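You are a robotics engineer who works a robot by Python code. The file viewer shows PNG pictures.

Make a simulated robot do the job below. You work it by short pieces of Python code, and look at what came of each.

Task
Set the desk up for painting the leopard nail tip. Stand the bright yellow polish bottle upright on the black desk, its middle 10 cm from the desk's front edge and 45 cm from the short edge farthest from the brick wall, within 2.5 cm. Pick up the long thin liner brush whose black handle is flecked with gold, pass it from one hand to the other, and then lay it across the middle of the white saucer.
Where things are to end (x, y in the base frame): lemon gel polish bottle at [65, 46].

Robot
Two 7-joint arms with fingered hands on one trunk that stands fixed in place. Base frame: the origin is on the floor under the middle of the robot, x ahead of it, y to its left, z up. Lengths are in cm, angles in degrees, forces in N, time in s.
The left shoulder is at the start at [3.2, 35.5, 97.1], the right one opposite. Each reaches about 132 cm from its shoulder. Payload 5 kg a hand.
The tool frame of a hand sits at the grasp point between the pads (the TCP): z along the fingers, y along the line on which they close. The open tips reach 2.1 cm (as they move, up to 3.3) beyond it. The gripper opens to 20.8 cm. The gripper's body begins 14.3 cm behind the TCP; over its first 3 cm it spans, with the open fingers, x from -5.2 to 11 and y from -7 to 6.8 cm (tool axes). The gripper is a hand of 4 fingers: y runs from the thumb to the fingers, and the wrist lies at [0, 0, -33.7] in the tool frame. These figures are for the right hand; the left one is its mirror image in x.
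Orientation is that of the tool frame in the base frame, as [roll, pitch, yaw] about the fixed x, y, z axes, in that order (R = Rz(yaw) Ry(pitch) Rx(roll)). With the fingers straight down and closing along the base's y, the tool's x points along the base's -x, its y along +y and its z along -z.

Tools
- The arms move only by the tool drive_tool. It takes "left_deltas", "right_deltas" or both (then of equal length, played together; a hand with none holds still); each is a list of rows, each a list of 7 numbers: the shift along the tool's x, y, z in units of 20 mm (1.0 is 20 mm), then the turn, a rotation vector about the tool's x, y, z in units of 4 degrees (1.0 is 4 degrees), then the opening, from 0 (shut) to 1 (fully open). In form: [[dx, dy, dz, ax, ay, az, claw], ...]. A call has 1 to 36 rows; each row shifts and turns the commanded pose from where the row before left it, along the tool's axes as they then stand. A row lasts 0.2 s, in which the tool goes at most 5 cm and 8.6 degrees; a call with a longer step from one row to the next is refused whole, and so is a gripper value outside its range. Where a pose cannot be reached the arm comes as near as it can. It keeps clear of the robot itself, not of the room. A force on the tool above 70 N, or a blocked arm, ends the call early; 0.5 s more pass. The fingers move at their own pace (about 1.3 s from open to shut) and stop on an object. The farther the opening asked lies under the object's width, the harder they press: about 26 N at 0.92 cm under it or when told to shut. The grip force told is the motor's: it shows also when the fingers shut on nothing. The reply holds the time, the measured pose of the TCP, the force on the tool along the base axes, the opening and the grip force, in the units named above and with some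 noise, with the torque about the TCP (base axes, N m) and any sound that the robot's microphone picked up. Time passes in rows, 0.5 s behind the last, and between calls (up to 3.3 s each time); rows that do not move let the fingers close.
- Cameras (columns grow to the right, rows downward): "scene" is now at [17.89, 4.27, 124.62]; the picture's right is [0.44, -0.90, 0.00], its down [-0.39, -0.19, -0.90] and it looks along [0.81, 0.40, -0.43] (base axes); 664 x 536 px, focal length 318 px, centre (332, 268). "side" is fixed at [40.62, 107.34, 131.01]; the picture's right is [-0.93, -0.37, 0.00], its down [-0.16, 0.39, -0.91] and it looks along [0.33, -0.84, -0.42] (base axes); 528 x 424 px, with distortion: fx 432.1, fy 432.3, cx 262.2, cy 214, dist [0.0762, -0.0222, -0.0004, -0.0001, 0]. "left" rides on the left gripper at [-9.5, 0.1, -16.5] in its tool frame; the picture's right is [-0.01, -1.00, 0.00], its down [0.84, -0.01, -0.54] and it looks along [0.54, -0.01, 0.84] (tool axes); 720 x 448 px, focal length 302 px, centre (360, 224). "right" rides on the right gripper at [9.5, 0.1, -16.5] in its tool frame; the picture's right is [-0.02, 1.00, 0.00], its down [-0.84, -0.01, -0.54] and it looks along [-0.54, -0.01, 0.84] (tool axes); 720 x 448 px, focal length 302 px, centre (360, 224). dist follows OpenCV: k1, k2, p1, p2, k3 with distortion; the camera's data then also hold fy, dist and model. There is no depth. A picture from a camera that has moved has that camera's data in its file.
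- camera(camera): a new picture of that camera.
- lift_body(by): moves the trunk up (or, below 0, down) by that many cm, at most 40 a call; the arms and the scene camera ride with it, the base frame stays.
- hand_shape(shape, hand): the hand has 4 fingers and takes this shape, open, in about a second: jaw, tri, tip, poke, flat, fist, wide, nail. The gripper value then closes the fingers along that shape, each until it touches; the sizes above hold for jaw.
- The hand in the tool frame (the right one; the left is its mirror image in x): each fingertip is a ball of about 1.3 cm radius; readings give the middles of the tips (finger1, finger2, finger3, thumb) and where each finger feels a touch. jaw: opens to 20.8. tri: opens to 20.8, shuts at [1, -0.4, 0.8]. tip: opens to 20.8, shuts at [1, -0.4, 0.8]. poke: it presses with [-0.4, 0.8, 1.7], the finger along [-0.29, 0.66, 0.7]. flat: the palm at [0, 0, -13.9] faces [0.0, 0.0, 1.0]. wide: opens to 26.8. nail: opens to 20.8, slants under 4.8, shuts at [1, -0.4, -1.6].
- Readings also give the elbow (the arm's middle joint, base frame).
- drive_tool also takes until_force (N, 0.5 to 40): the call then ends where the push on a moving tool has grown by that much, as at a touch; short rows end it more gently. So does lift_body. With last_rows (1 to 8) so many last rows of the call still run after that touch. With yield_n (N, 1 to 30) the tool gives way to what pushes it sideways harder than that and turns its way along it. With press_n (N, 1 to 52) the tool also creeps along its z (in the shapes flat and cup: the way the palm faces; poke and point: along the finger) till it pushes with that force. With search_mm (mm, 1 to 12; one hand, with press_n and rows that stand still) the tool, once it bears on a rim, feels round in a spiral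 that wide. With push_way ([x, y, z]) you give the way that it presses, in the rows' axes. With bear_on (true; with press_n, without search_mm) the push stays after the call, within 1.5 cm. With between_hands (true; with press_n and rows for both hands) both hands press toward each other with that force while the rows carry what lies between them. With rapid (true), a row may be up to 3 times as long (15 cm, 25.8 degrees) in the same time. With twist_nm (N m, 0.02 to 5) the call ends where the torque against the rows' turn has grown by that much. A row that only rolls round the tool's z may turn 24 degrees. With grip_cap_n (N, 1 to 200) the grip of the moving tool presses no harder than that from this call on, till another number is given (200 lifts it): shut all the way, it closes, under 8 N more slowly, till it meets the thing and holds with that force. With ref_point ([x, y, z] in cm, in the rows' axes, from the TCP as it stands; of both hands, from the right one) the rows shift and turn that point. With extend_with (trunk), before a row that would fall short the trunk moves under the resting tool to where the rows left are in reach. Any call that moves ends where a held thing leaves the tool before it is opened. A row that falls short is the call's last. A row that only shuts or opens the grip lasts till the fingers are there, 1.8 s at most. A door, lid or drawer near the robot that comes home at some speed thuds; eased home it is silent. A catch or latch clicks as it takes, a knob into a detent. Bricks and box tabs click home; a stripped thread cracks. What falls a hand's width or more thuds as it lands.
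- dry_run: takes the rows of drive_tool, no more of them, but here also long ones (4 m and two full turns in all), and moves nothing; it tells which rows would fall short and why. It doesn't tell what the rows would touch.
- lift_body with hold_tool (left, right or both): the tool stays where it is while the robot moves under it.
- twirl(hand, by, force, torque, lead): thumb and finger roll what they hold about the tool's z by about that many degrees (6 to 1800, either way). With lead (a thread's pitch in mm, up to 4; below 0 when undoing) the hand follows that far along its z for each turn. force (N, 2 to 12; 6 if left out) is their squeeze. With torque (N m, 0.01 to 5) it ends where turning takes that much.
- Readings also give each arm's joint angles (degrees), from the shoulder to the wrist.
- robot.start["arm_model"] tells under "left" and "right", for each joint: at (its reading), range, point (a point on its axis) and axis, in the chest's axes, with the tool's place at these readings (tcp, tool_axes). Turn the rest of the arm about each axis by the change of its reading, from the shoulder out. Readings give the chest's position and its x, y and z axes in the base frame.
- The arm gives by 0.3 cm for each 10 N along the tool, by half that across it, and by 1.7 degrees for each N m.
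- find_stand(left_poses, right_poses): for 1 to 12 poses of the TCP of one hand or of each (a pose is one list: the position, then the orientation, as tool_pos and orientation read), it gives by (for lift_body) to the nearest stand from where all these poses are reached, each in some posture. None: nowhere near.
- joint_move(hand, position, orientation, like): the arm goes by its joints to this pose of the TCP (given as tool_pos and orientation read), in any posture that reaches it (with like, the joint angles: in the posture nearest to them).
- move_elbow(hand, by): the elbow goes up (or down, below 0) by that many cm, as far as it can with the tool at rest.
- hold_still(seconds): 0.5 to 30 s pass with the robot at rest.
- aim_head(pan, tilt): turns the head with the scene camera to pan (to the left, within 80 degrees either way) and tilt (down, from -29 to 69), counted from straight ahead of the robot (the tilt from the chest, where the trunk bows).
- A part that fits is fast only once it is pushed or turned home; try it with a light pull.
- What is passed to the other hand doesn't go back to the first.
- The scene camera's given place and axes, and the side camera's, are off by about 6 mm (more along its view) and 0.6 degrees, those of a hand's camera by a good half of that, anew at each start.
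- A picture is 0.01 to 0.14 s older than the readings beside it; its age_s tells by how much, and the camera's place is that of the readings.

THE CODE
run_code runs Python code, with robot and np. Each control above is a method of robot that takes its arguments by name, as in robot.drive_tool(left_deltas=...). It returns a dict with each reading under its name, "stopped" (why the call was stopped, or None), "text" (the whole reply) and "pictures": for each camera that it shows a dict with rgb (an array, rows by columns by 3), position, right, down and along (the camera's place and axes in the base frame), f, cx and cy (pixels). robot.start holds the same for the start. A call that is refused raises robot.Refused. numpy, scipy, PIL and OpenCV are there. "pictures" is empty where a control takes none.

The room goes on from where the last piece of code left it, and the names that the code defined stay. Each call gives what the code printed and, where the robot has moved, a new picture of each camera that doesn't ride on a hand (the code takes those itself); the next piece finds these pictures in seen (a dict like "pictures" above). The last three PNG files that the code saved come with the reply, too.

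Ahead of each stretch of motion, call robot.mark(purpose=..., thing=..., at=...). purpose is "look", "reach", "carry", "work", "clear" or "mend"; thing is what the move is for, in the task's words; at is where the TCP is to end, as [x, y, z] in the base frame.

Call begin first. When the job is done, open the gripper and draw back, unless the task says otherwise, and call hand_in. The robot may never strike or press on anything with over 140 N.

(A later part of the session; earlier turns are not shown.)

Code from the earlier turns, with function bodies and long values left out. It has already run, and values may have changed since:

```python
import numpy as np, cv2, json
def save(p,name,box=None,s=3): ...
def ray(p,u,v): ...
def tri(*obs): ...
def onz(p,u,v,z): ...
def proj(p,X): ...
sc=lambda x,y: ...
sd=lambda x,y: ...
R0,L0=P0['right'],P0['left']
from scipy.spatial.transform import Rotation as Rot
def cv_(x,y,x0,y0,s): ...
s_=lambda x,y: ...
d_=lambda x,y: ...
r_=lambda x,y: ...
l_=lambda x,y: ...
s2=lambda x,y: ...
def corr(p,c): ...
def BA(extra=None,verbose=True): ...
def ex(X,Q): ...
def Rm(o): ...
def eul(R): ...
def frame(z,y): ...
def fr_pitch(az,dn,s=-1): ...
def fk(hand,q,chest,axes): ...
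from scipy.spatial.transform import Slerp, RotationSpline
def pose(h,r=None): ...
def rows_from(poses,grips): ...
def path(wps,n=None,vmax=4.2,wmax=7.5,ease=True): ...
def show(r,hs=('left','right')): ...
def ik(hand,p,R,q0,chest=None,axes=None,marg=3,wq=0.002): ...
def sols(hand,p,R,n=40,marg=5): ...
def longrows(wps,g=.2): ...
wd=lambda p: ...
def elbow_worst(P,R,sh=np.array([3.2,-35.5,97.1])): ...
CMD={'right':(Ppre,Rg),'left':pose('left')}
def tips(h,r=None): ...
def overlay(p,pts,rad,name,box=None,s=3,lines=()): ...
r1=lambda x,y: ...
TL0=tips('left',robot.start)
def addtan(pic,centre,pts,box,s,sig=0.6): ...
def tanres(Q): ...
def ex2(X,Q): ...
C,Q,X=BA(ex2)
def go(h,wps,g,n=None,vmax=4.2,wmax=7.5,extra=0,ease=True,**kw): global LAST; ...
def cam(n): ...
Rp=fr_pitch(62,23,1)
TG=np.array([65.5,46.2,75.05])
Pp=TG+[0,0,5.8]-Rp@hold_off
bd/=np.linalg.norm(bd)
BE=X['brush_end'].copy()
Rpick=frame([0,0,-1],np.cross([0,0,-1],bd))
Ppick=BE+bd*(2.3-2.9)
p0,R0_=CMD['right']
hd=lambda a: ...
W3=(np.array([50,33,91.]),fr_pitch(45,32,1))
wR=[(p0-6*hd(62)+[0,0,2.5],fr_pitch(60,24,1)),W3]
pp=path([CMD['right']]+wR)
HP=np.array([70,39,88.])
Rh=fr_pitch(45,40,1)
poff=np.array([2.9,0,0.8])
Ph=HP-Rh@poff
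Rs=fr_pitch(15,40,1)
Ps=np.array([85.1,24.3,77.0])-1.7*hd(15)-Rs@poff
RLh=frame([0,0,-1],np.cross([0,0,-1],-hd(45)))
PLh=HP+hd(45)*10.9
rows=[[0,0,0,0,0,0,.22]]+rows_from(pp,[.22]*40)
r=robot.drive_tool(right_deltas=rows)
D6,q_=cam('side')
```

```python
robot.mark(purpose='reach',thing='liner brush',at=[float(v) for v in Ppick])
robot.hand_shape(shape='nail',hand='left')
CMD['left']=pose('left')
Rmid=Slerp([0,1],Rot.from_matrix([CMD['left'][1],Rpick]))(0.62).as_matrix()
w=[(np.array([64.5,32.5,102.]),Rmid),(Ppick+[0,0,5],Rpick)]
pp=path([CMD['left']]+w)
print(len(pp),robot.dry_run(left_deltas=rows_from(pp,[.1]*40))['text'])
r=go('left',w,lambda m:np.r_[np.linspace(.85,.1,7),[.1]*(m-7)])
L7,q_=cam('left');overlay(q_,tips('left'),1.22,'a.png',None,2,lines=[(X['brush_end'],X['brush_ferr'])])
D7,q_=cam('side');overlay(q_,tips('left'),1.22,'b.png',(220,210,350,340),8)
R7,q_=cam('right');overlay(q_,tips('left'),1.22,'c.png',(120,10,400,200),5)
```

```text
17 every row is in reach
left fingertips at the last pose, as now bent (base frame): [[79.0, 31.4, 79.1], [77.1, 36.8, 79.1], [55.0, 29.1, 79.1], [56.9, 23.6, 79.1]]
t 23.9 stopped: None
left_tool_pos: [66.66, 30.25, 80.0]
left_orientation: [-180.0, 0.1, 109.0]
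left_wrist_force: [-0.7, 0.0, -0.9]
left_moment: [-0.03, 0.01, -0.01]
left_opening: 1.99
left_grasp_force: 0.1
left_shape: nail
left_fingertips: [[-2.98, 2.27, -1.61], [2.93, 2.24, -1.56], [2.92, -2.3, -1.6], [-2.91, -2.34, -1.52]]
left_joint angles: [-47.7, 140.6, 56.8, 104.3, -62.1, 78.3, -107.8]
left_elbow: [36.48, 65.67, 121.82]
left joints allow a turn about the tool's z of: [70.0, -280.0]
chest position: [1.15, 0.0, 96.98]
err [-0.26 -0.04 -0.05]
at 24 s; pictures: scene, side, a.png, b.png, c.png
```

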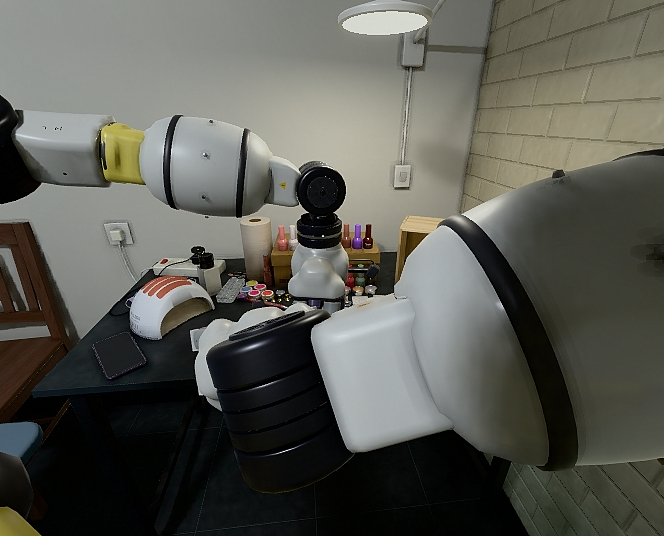

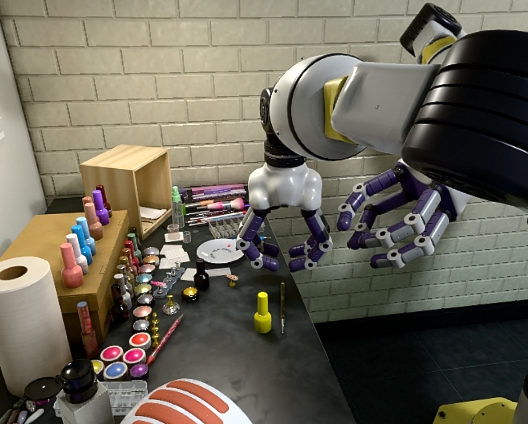

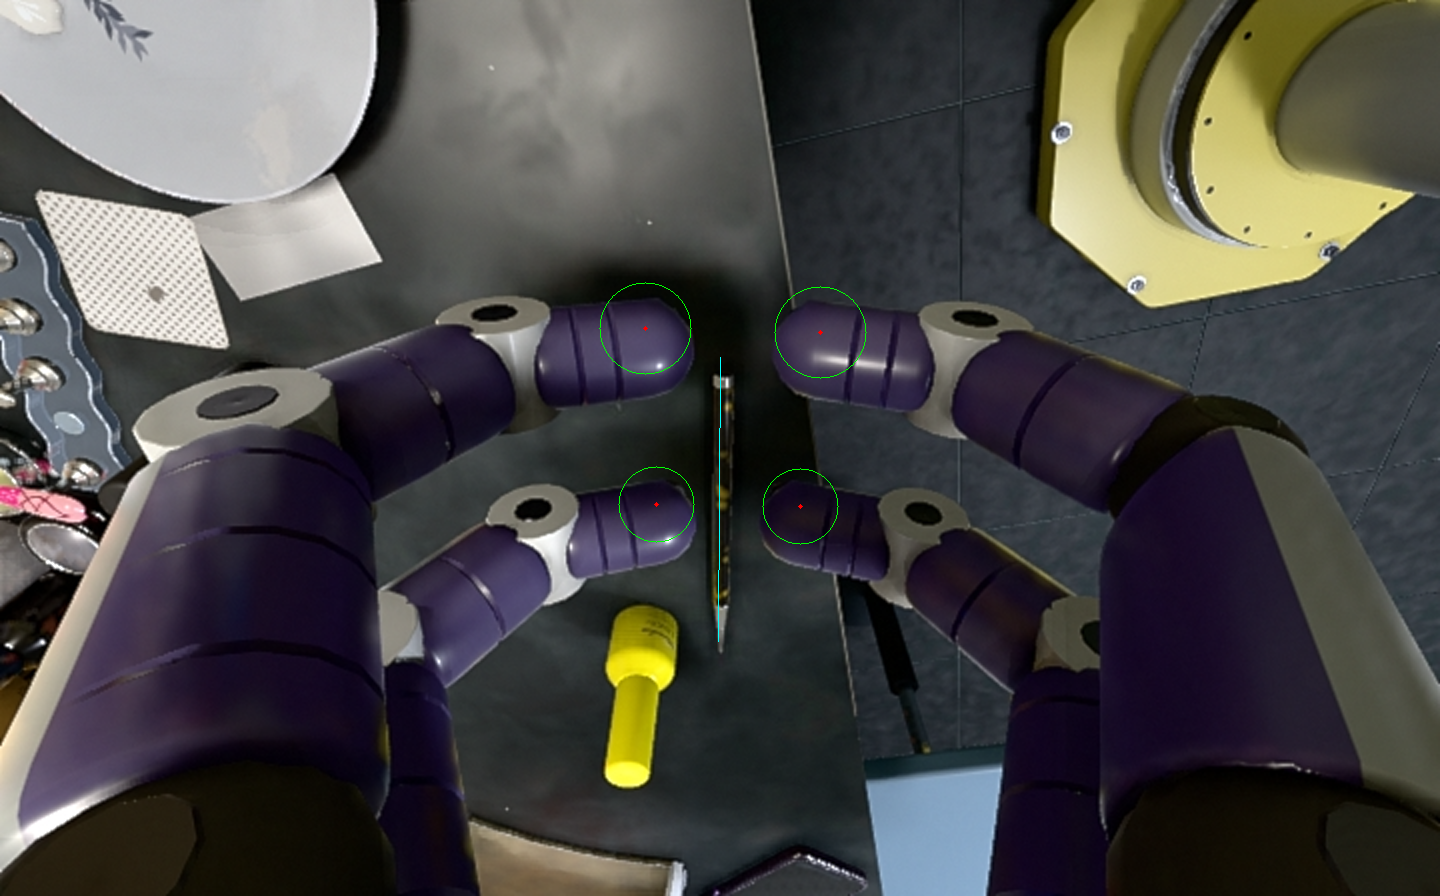

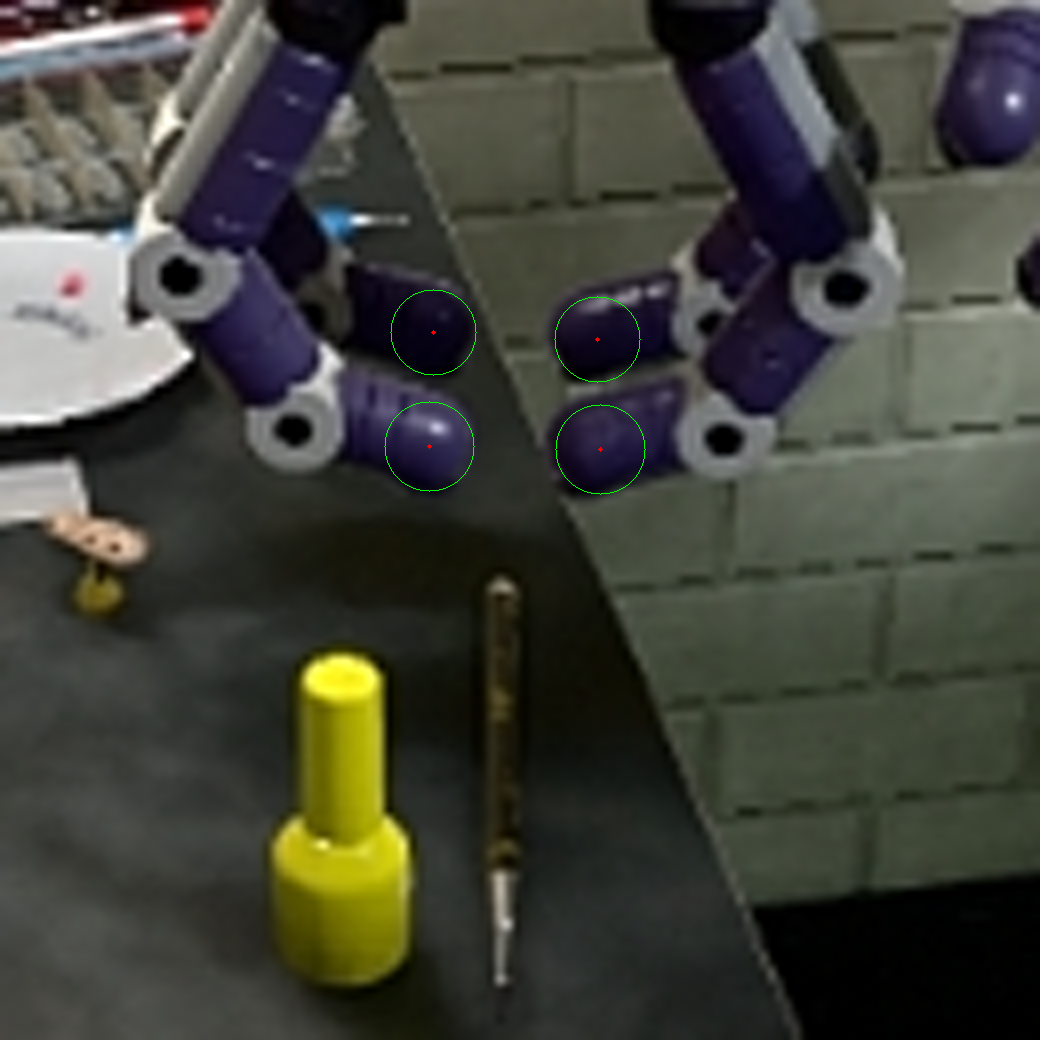

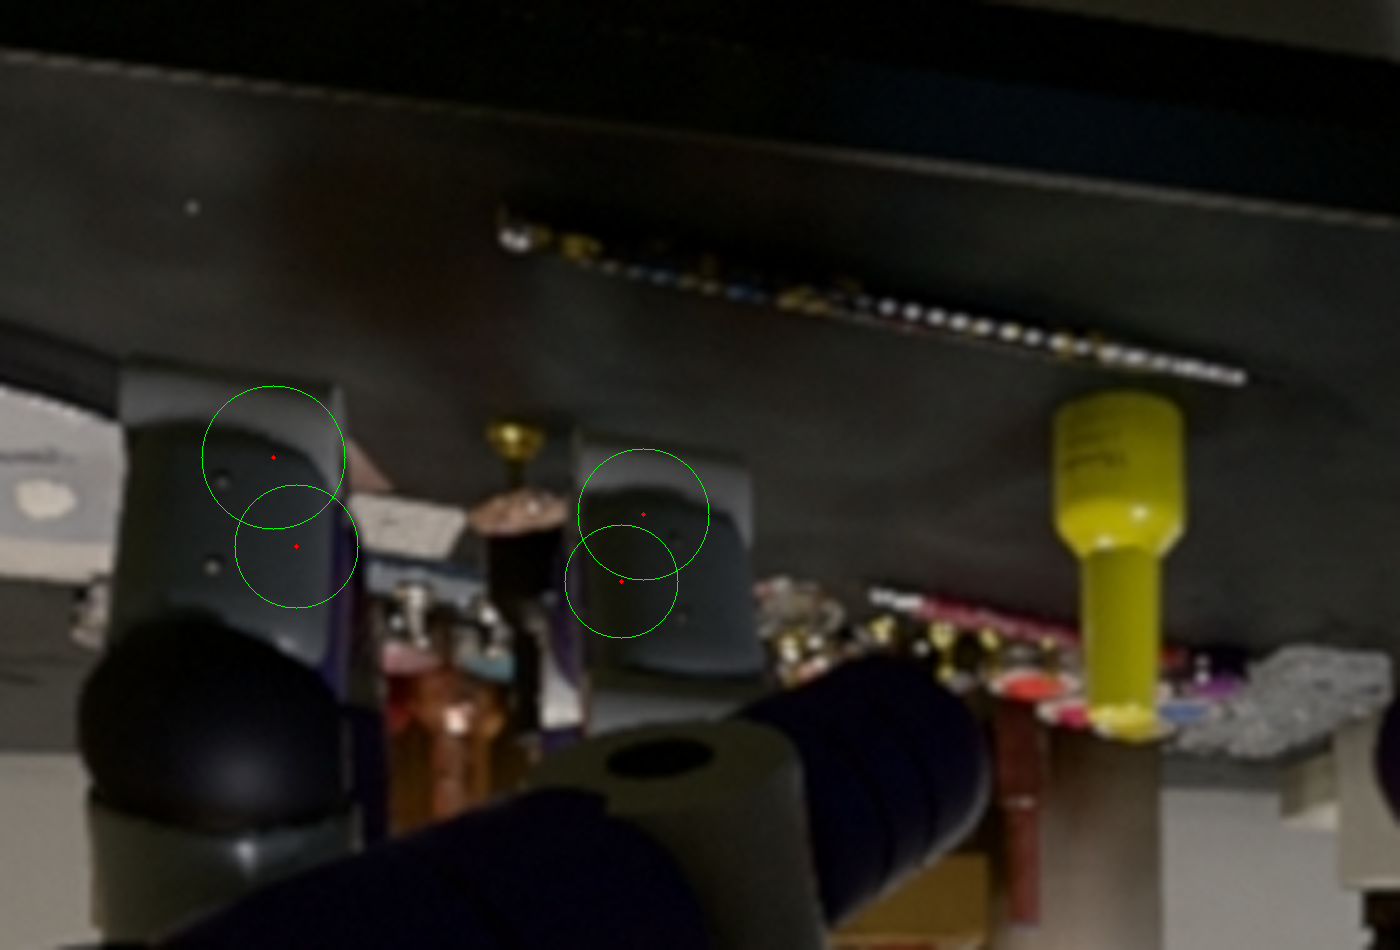

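```python
TL7=tips('left')
overlay(Q['L0'],TL0,1.25,'a.png',(60,100,660,300),2)
overlay(L7,TL7,1.25,'b.png',(260,120,460,400),5,lines=[(X['brush_end'],X['brush_ferr'])])
print({k:v for k,v in L7.items() if k!='rgb'})
p,R=pose('left');print(R.T@(L7['position']-p),R.T@L7['along'],R.T@L7['down'])
p,R=pose('left',robot.start);print(R.T@(L0['position']-p),R.T@L0['along'],R.T@L0['down'])
```

```text
{'position': array([70.03, 21.55, 96.53]), 'right': array([-0.94, -0.34,  0.  ]), 'down': array([-0.29,  0.79,  0.54]), 'along': array([-0.18,  0.51, -0.84]), 'f': 301.8, 'cx': 360.0, 'cy': 224.0, 'age_s': 0.041}
[ -9.35   0.35 -16.51] [ 0.54 -0.01  0.84] [ 0.84 -0.01 -0.54]
[ -9.66   0.29 -16.34] [ 0.54 -0.01  0.84] [ 0.84 -0.01 -0.54]
at 24 s; pictures: a.png, b.png
```

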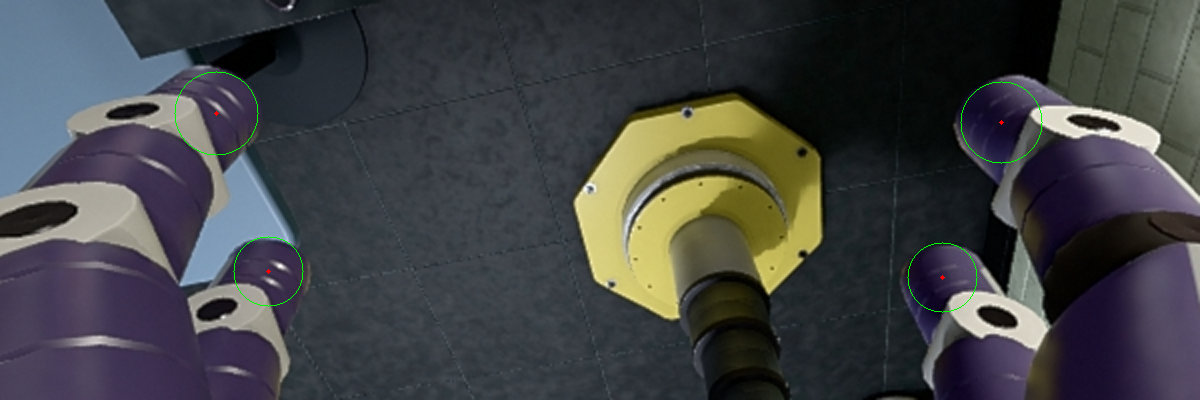

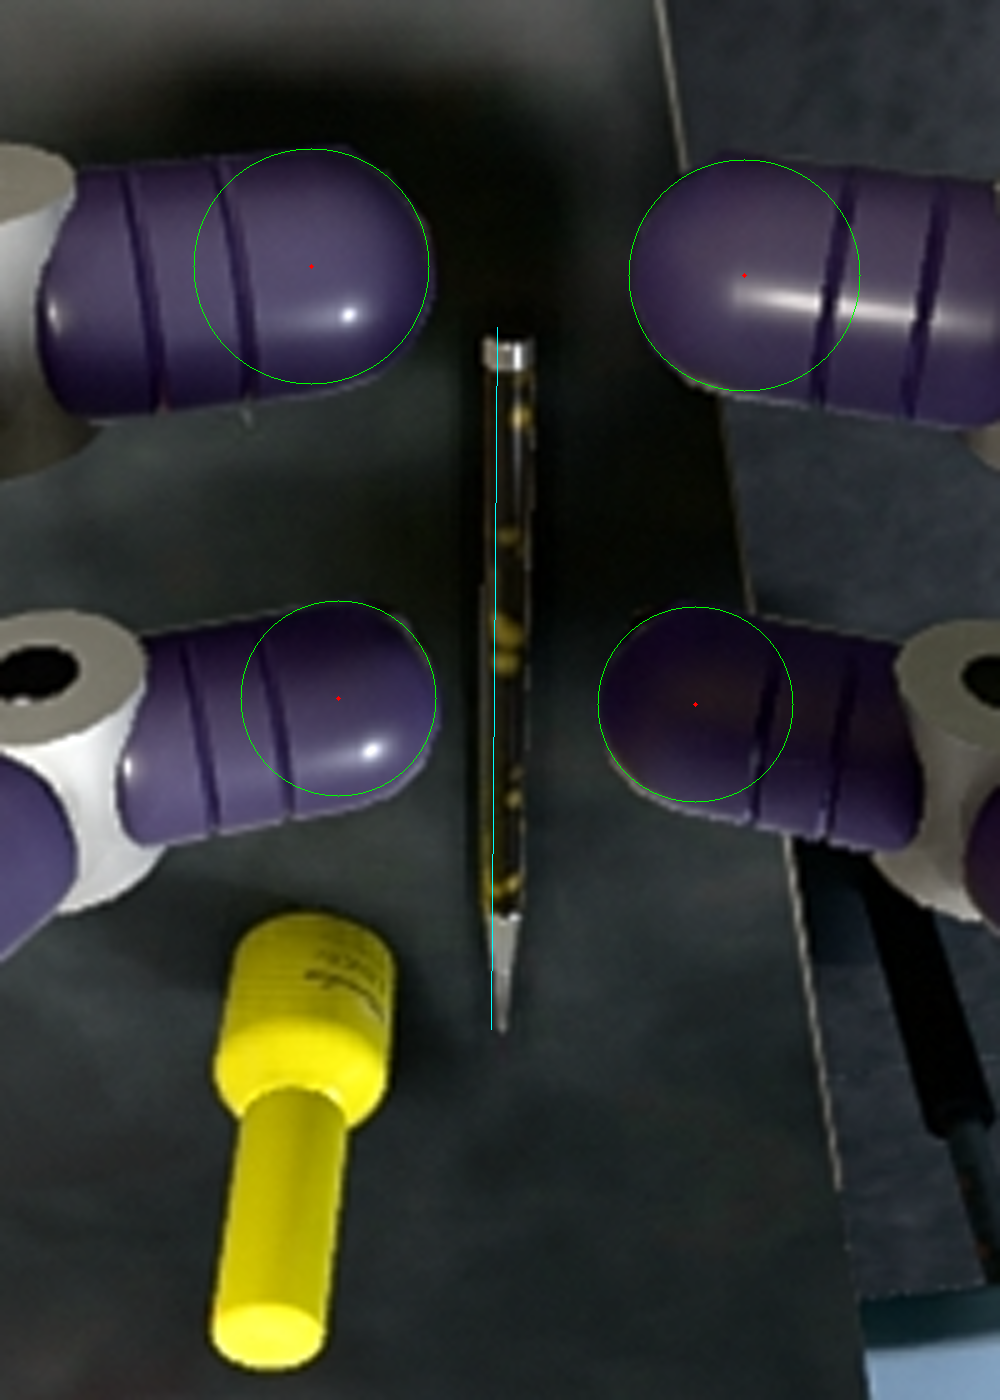

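```python
p,R=pose('left')
for nm,(x,y) in dict(butt=(508,342),gold=(505,640),ferr0=(503,914),ferr1=(501,1030)).items():
    Xp=onz(L7,*cv_(x,y,260,120,5),75.45);print(nm,Xp,R.T@(Xp-p))
print('bottle',onz(L7,*cv_(268,1335,260,120,5),82.85))
print(R.T@(X['brush_end']-p),R.T@(X['brush_ferr']-p))
```

```text
butt [66.47 31.08 75.45] [0.85 0.09 4.55]
gold [64.55 36.49 75.45] [6.59 0.04 4.54]
ferr0 [62.27 42.89 75.45] [13.39 -0.04  4.53]
ferr1 [61.12 46.18 75.45] [16.87 -0.05  4.52]
bottle [65.28 45.94 82.85]
[0.56 0.26 4.45] [16.9   0.17  4.55]
at 24 s; pictures: none, as the robot has not moved
```

```python
g0=0.095
dz=80.0-75.6
fr_=np.array([.25,.35,.25,.15])
rows=[[0.1/2*f,0.1/2*f,dz/2*f,0,0,0,.1] for f in fr_]
r=robot.drive_tool(left_deltas=rows);LAST=r;show(r,('left',))
r=robot.drive_tool(left_deltas=[[0,0,0,0,0,0,.1]]*4,press_n=3);LAST=r;show(r,('left',))
L8,q_=cam('left');overlay(L8,tips('left'),1.25,'a.png',(260,120,460,400),4)
D8,q_=cam('side');overlay(q_,tips('left'),1.22,'b.png',(230,240,340,340),9)
```

```text
t 25.2 stopped: None
left_tool_pos: [67.02, 30.31, 75.55]
left_orientation: [-180.0, 0.0, 109.1]
left_wrist_force: [-0.8, 0.6, 0.5]
left_moment: [0.03, -0.02, 0.03]
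left_opening: 2.01
left_grasp_force: 0.1
left_shape: nail
left_fingertips: [[-2.98, 2.27, -1.61], [2.93, 2.24, -1.56], [2.92, -2.3, -1.6], [-2.91, -2.34, -1.52]]
left_joint angles: [-50.3, 140.4, 55.5, 105.7, -64.9, 75.0, -106.7]
left_elbow: [37.46, 65.66, 120.04]
left joints allow a turn about the tool's z of: [70.0, -280.0]
chest position: [1.14, -0.01, 96.98]
t 26.3 stopped: None
left_tool_pos: [66.96, 30.37, 75.21]
left_orientation: [-180.0, 0.1, 109.1]
left_wrist_force: [0.0, 0.6, -0.6]
left_mean force: [0.08, 0.03, -0.04]
left_moment: [0.02, 0.02, 0.03]
left_opening: 2.01
left_grasp_force: 0.0
left_shape: nail
left_fingertips: [[-2.98, 2.27, -1.61], [2.93, 2.24, -1.56], [2.92, -2.3, -1.6], [-2.91, -2.34, -1.52]]
left_joint angles: [-50.5, 140.4, 55.3, 105.9, -65.1, 74.6, -106.6]
left_elbow: [37.57, 65.77, 119.74]
left joints allow a turn about the tool's z of: [70.0, -280.0]
chest position: [1.15, -0.01, 96.97]
at 26 s; pictures: scene, side, a.png, b.png
```

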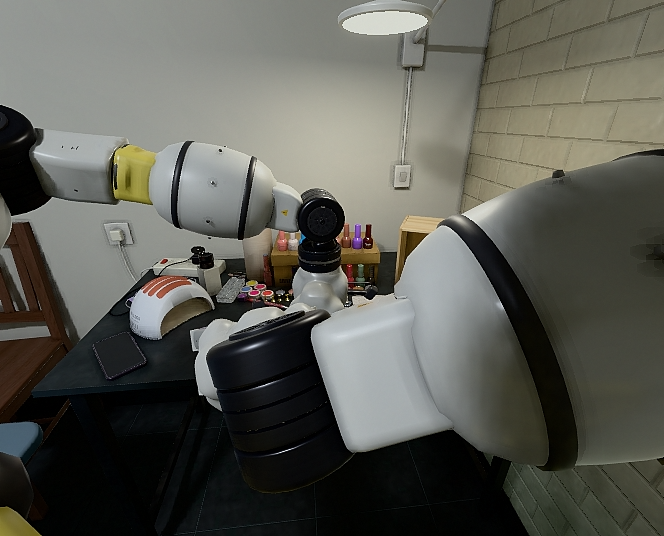

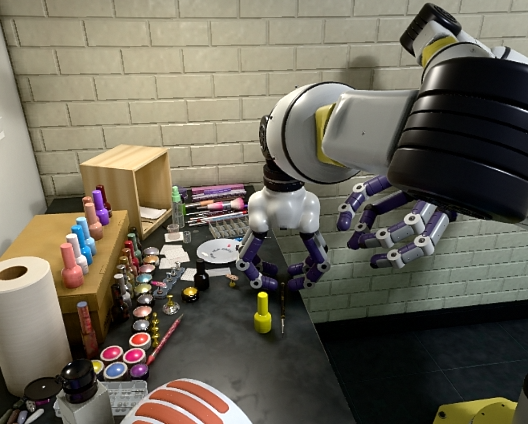

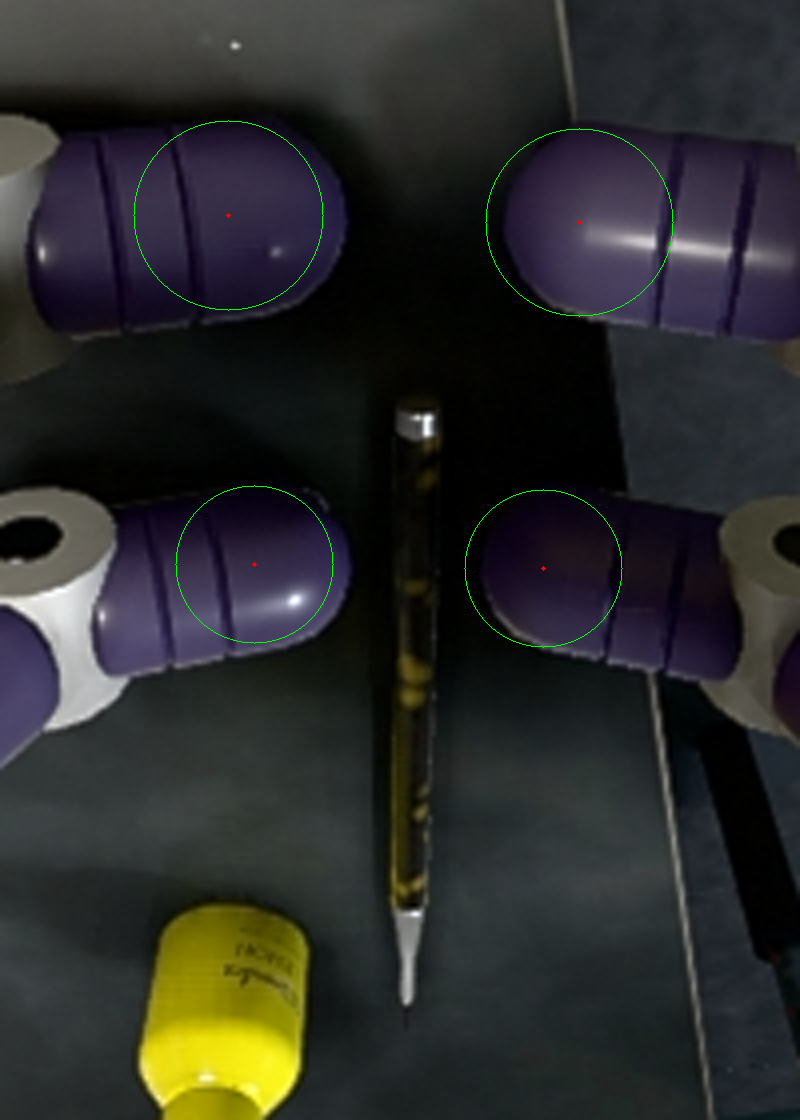

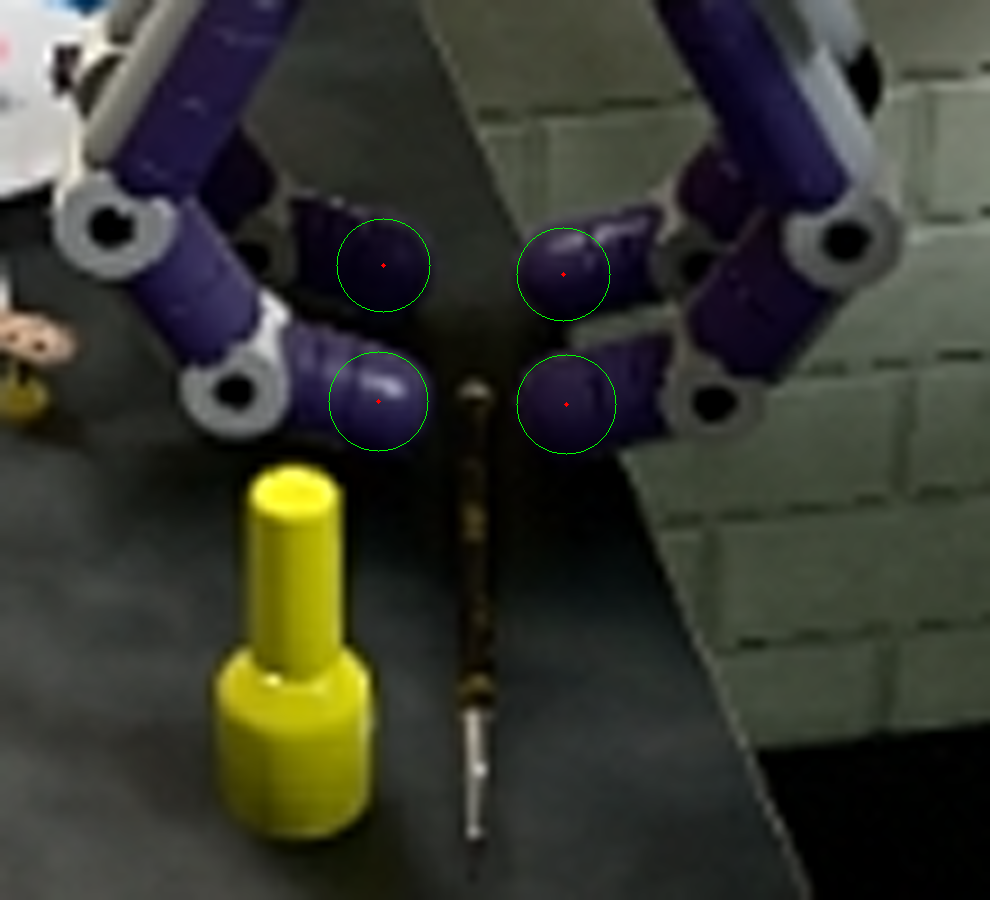

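```python
r=robot.drive_tool(left_deltas=[[0,0,0,0,0,0,.1]]*6,press_n=3);LAST=r;show(r,('left',))
```

```text
t 27.7 stopped: None
left_tool_pos: [66.88, 30.4, 74.68]
left_orientation: [-180.0, 0.1, 109.1]
left_wrist_force: [-0.9, 0.6, 3.0]
left_mean force: [-0.01, 0.03, 0.99]
left_moment: [-0.02, -0.03, -0.03]
left_opening: 1.99
left_grasp_force: 0.0
left_shape: nail
left_fingertips: [[-2.98, 2.27, -1.61], [2.93, 2.24, -1.56], [2.92, -2.3, -1.6], [-2.92, -2.33, -1.58]]
left_touch: [[-2.88, 2.34, -0.26], [3.04, 2.28, -0.27], [3.01, -2.35, -0.3], [-2.9, -2.27, -0.23]]
left_joint angles: [-50.7, 140.4, 55.1, 106.0, -65.4, 74.2, -106.5]
left_elbow: [37.61, 65.5, 119.64]
left joints allow a turn about the tool's z of: [70.0, -280.0]
chest position: [1.14, -0.01, 96.98]
at 28 s; pictures: scene, side
```

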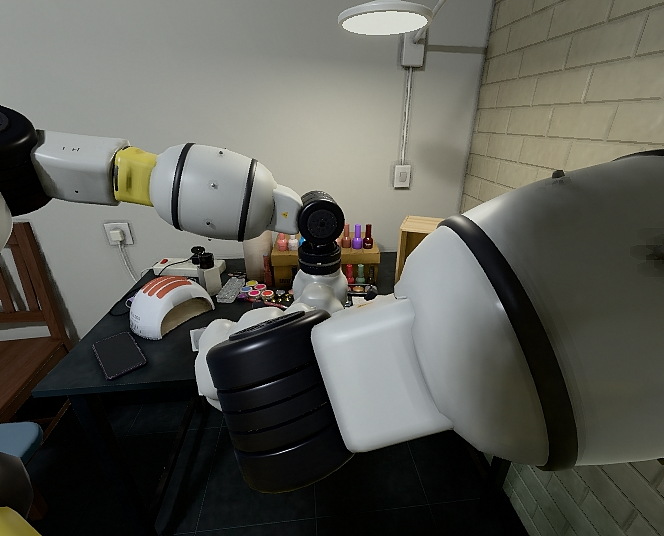

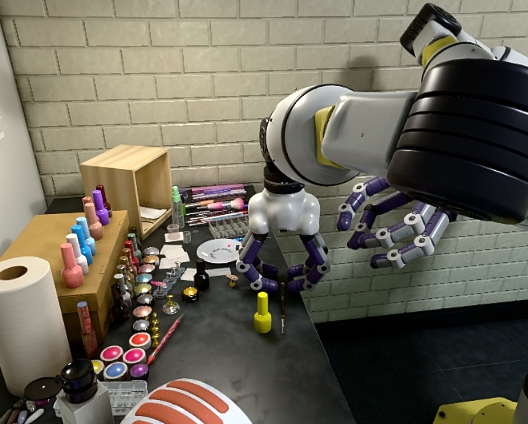

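```python
r=robot.drive_tool(left_deltas=[[0,0,0,0,0,0,0]]*3,press_n=3,grip_cap_n=5);LAST=r;show(r,('left',))
L8,q_=cam('left');save(L8,'a.png',(260,120,460,400),4)
D8,q_=cam('side');save(D8,'b.png',(230,240,340,340),9)
```

```text
t 28.8 stopped: None
left_tool_pos: [66.89, 30.4, 74.71]
left_orientation: [-180.0, 0.0, 109.1]
left_wrist_force: [0.2, 0.7, 3.2]
left_mean force: [-0.24, -0.34, 2.8]
left_moment: [0.03, -0.02, -0.01]
left_opening: 0.01
left_grasp_force: 4.0
left_shape: nail
left_fingertips: [[-2.99, 1.12, -1.55], [2.89, 1.36, -1.56], [2.98, -1.35, -1.49], [-2.82, -1.26, -1.48]]
left_touch: [-, [2.87, 0.65, -0.74], [2.94, -0.56, -0.72], -]
left_joint angles: [-50.7, 140.5, 55.1, 106.0, -65.4, 74.3, -106.5]
left_elbow: [37.86, 65.71, 119.73]
left joints allow a turn about the tool's z of: [70.0, -280.0]
chest position: [1.14, -0.02, 96.98]
at 29 s; pictures: scene, side, a.png, b.png
```

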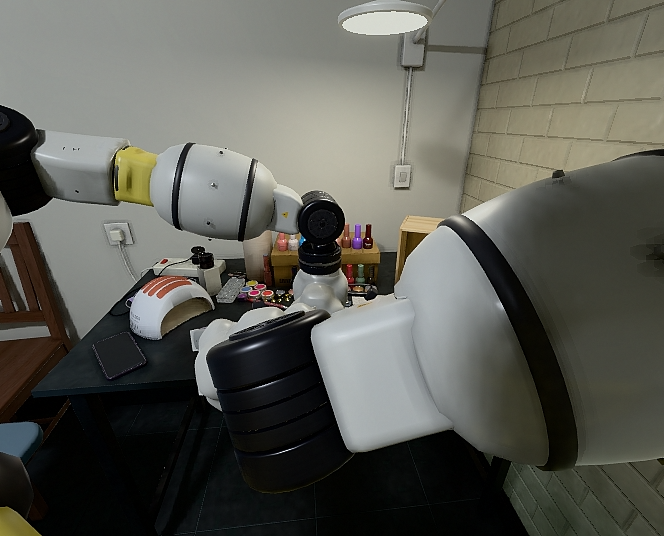

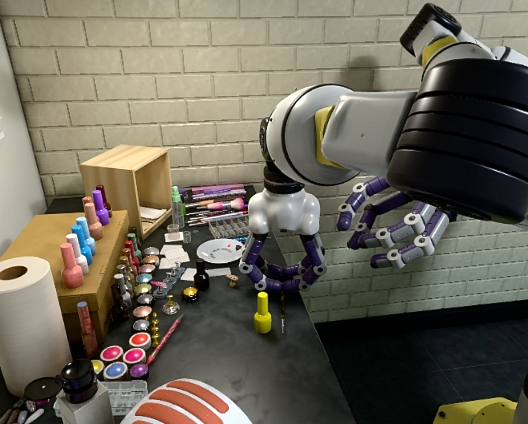

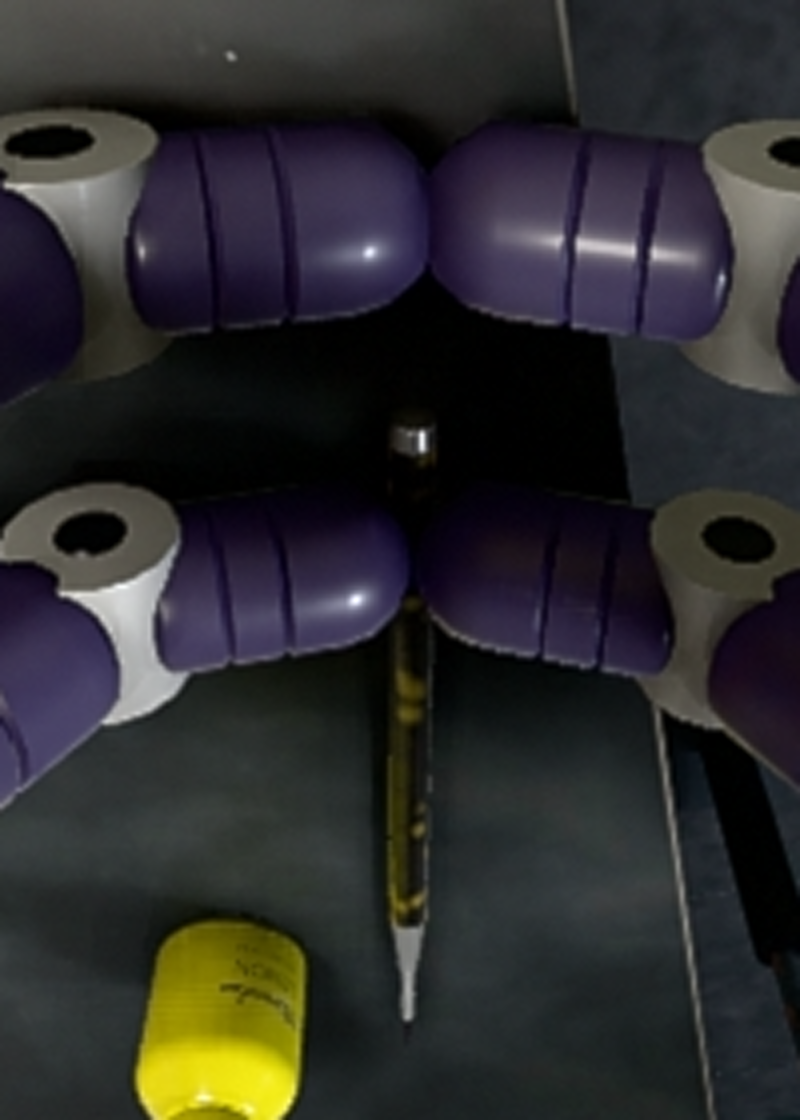

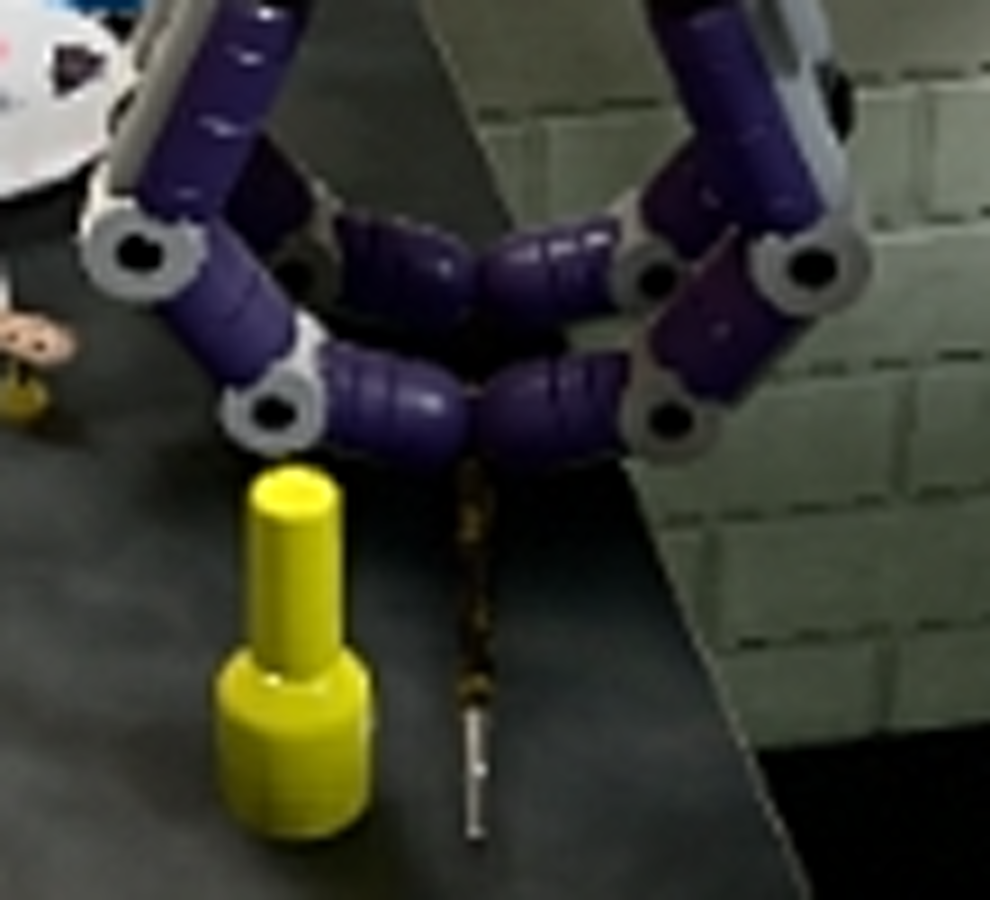

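```python
robot.mark(purpose='carry',thing='liner brush',at=[float(v) for v in PLh])
r=robot.drive_tool(left_deltas=[[0,0,-.4,0,0,0,0]]*5);LAST=r;show(r,('left',))
L9,q_=cam('left');save(L9,'a.png',(260,120,460,400),4)
D9,q_=cam('side');save(D9,'b.png',(230,240,340,340),9)
R9,q_=cam('right');save(R9,'c.png',(120,10,400,200),5)
```

```text
t 30.4 stopped: None
left_tool_pos: [67.03, 30.39, 78.52]
left_orientation: [-180.0, 0.1, 109.1]
left_wrist_force: [-0.3, -0.5, 0.1]
left_moment: [0.01, 0.03, 0.0]
left_opening: 0.01
left_grasp_force: 5.3
left_shape: nail
left_fingertips: [[-2.93, 0.96, -1.59], [2.94, 1.25, -1.6], [2.93, -1.24, -1.66], [-2.89, -1.23, -1.54]]
left_touch: [-, [2.85, 0.43, -0.61], [3.2, -0.38, -0.55], -]
left_joint angles: [-48.2, 140.6, 55.9, 104.8, -62.8, 76.8, -107.7]
left_elbow: [36.71, 65.58, 120.97]
left joints allow a turn about the tool's z of: [70.0, -280.0]
chest position: [1.16, -0.01, 96.97]
at 30 s; pictures: scene, side, a.png, b.png, c.png
```

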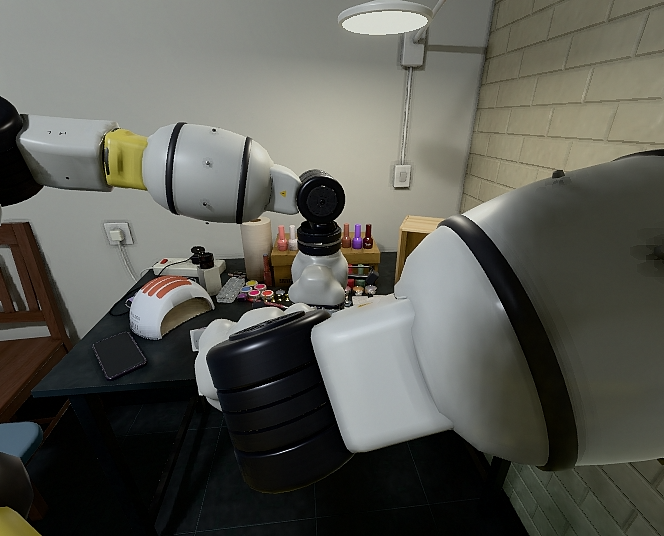

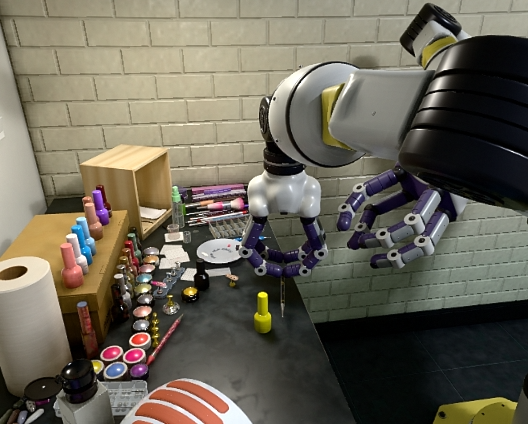

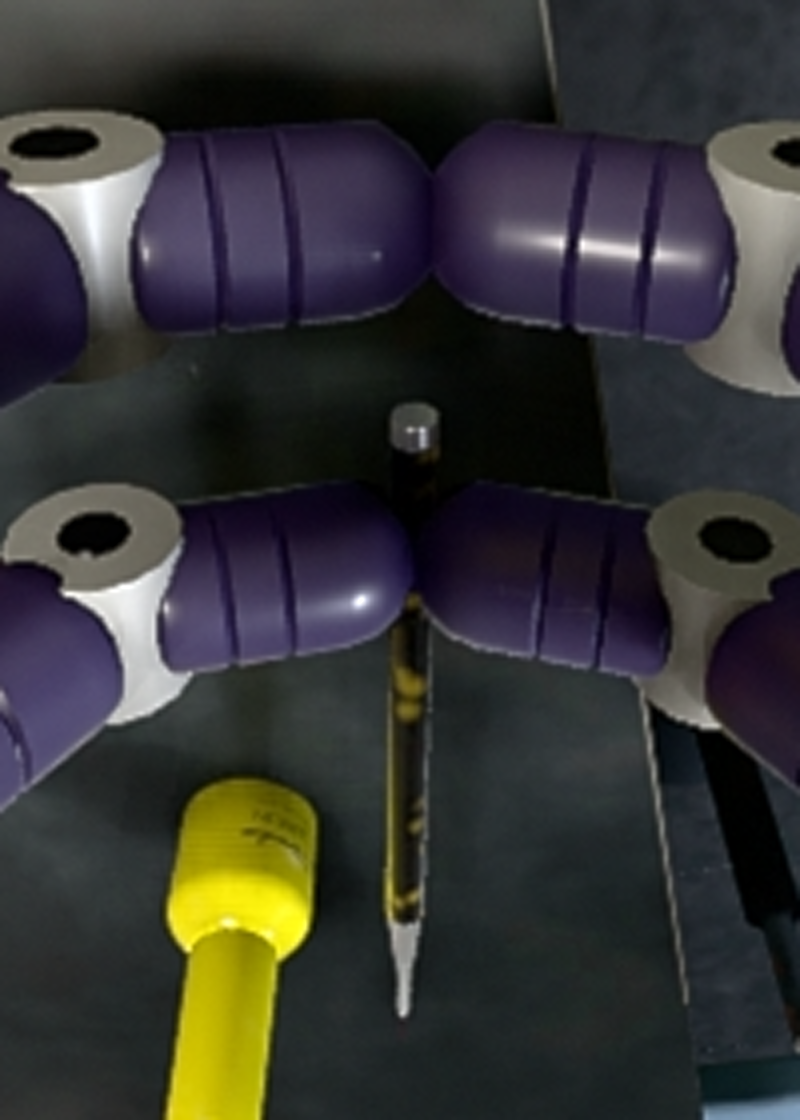

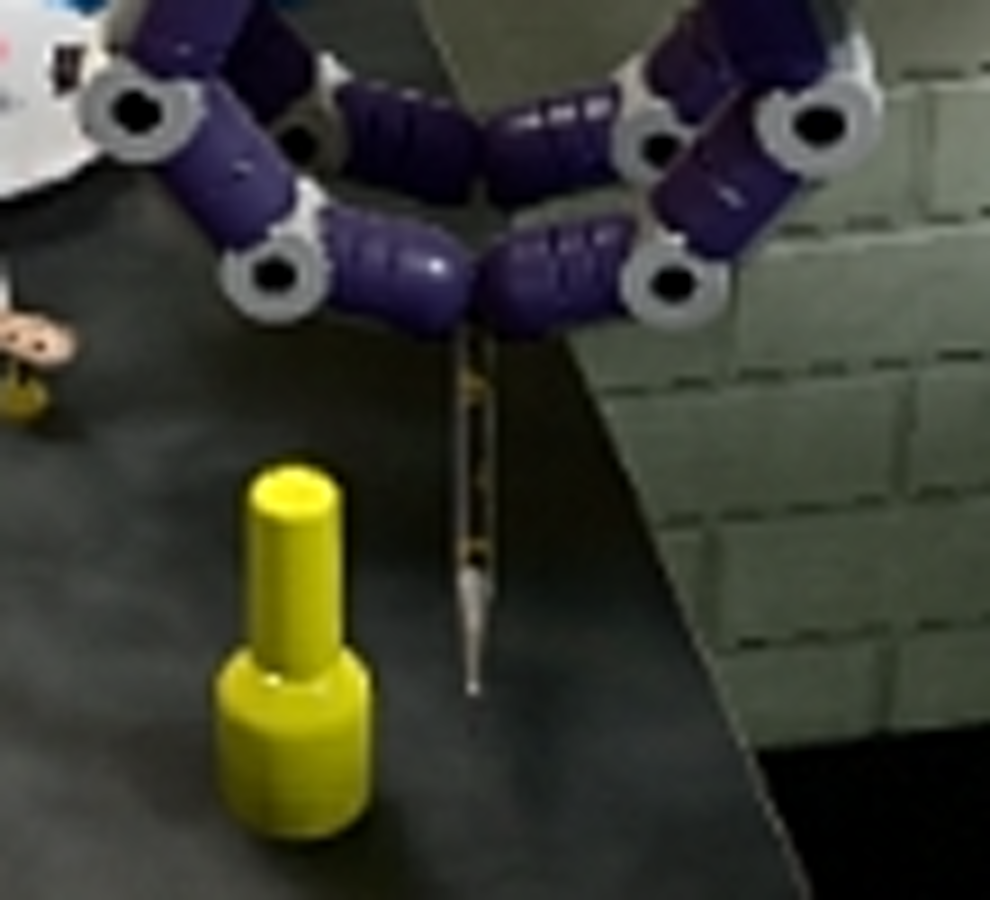

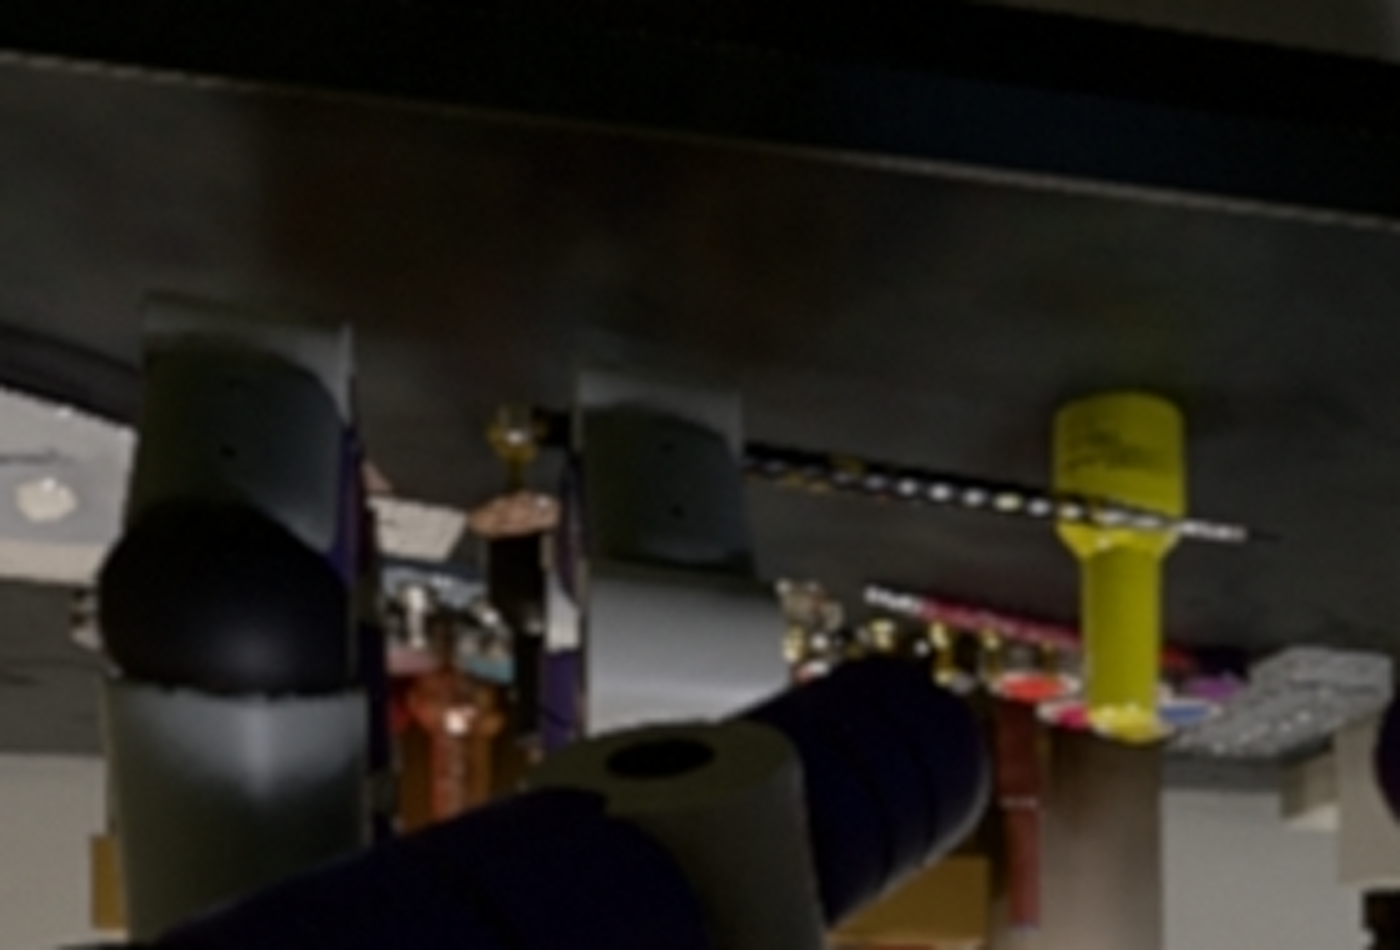

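```python
CMD['left']=pose('left')
Rz=lambda a:Rot.from_euler('z',a,degrees=True).as_matrix()
R_l=CMD['left'][1]
w=[(np.array([67.5,30.9,85.5]),Rz(3)@Rpick),(np.array([74,39.5,88.]),Rz(52)@Rpick),(PLh,RLh)]
pp=path([CMD['left']]+w,vmax=2.6,wmax=6.5)
for p,R in pp:
    tip=p+R@[18,0,-.5];a=p+R@[0.7,0,-.5]
    b=np.array([65.4,46.0]);u=(tip-a)[:2];t=np.clip((b-a[:2])@u/(u@u),0,1)
    print(p.round(1),tip.round(1),round(np.linalg.norm(a[:2]+t*u-b),1),round(np.linalg.norm(tips('right')-tip,axis=1).min(),1))
d=robot.dry_run(left_deltas=rows_from(pp,[0]*40));print(d['text']);assert 'every row' in d['text']
r=go('left',w,0,vmax=2.6,wmax=6.5)
L10,q_=cam('left');save(L10,'a.png',None,2)
D10,q_=cam('side');save(D10,'b.png',(170,170,350,320),7)
R10,q_=cam('right');save(R10,'c.png',(220,20,500,260),5)
```

```text
[67.  30.4 78.5] [61.1 47.4 79. ] 3.6 21.0
[67.  30.4 79.4] [61.1 47.4 79.8] 3.6 20.6
[67.1 30.5 81.4] [61.  47.4 81.9] 3.7 19.4
[67.3 30.6 83.9] [60.9 47.5 84.4] 3.7 18.0
[67.5 30.9 85.4] [60.7 47.6 85.9] 3.8 17.3
[67.8 31.3 86. ] [60.3 47.6 86.5] 4.0 16.8
[68.4 32.  86.5] [59.8 47.8 87. ] 4.1 16.4
[69.2 33.  86.9] [59.2 48.  87.4] 4.0 16.0
[70.1 34.1 87.3] [58.7 48.  87.8] 3.9 15.6
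[71.  35.3 87.5] [58.2 47.9 88. ] 3.7 15.1
[72.  36.6 87.8] [57.7 47.6 88.3] 3.4 14.5
[72.9 37.8 87.9] [57.4 47.  88.4] 3.3 13.8
[73.6 38.8 88. ] [57.1 46.1 88.5] 3.3 13.0
[74.1 39.7 88. ] [56.9 45.  88.5] 3.5 12.1
[74.6 40.5 88. ] [56.9 43.8 88.5] 3.7 11.3
[75.  41.2 88. ] [57.1 42.6 88.5] 4.0 10.8
[75.5 42.  88. ] [57.5 41.5 88.5] 4.3 10.6
[75.9 42.7 88. ] [58.  40.5 88.5] 4.6 10.3
[76.2 43.3 88. ] [58.7 39.4 88.5] 4.9 9.8
[76.6 44.  88. ] [59.5 38.5 88.5] 5.4 9.5
[76.9 44.6 88. ] [60.4 37.5 88.5] 5.8 9.5
[77.2 45.2 88. ] [61.4 36.6 88.5] 6.3 9.7
[77.4 45.7 88. ] [62.5 35.7 88.5] 6.9 10.2
[77.6 46.2 88. ] [63.7 34.8 88.5] 7.5 11.0
[77.7 46.6 88. ] [64.6 34.2 88.5] 8.0 11.7
[77.7 46.7 88. ] [65.  34.  88.5] 8.2 12.0
every row is in reach
left fingertips at the last pose, as now bent (base frame): [[79.0, 49.5, 89.6], [74.7, 45.6, 89.6], [76.4, 43.8, 89.6], [80.5, 47.9, 89.6]]
t 35.8 stopped: None
left_tool_pos: [77.65, 46.77, 88.16]
left_orientation: [-180.0, 0.1, -134.9]
left_wrist_force: [-0.4, 0.0, -0.8]
left_moment: [-0.02, 0.01, 0.05]
left_opening: 0.01
left_grasp_force: 4.9
left_shape: nail
left_fingertips: [[-2.93, 0.96, -1.59], [2.94, 1.25, -1.6], [2.93, -1.24, -1.66], [-2.89, -1.23, -1.54]]
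left_touch: [-, [2.89, 0.42, -0.53], [3.0, -0.31, -0.6], -]
left_joint angles: [-42.7, 140.8, 46.1, 81.4, -55.6, 84.6, -17.4]
left_elbow: [34.37, 65.85, 123.94]
left joints allow a turn about the tool's z of: [160.0, -190.0]
chest position: [1.29, -0.09, 97.22]
err [-0.06  0.06  0.16]
at 36 s; pictures: scene, side, a.png, b.png, c.png
```

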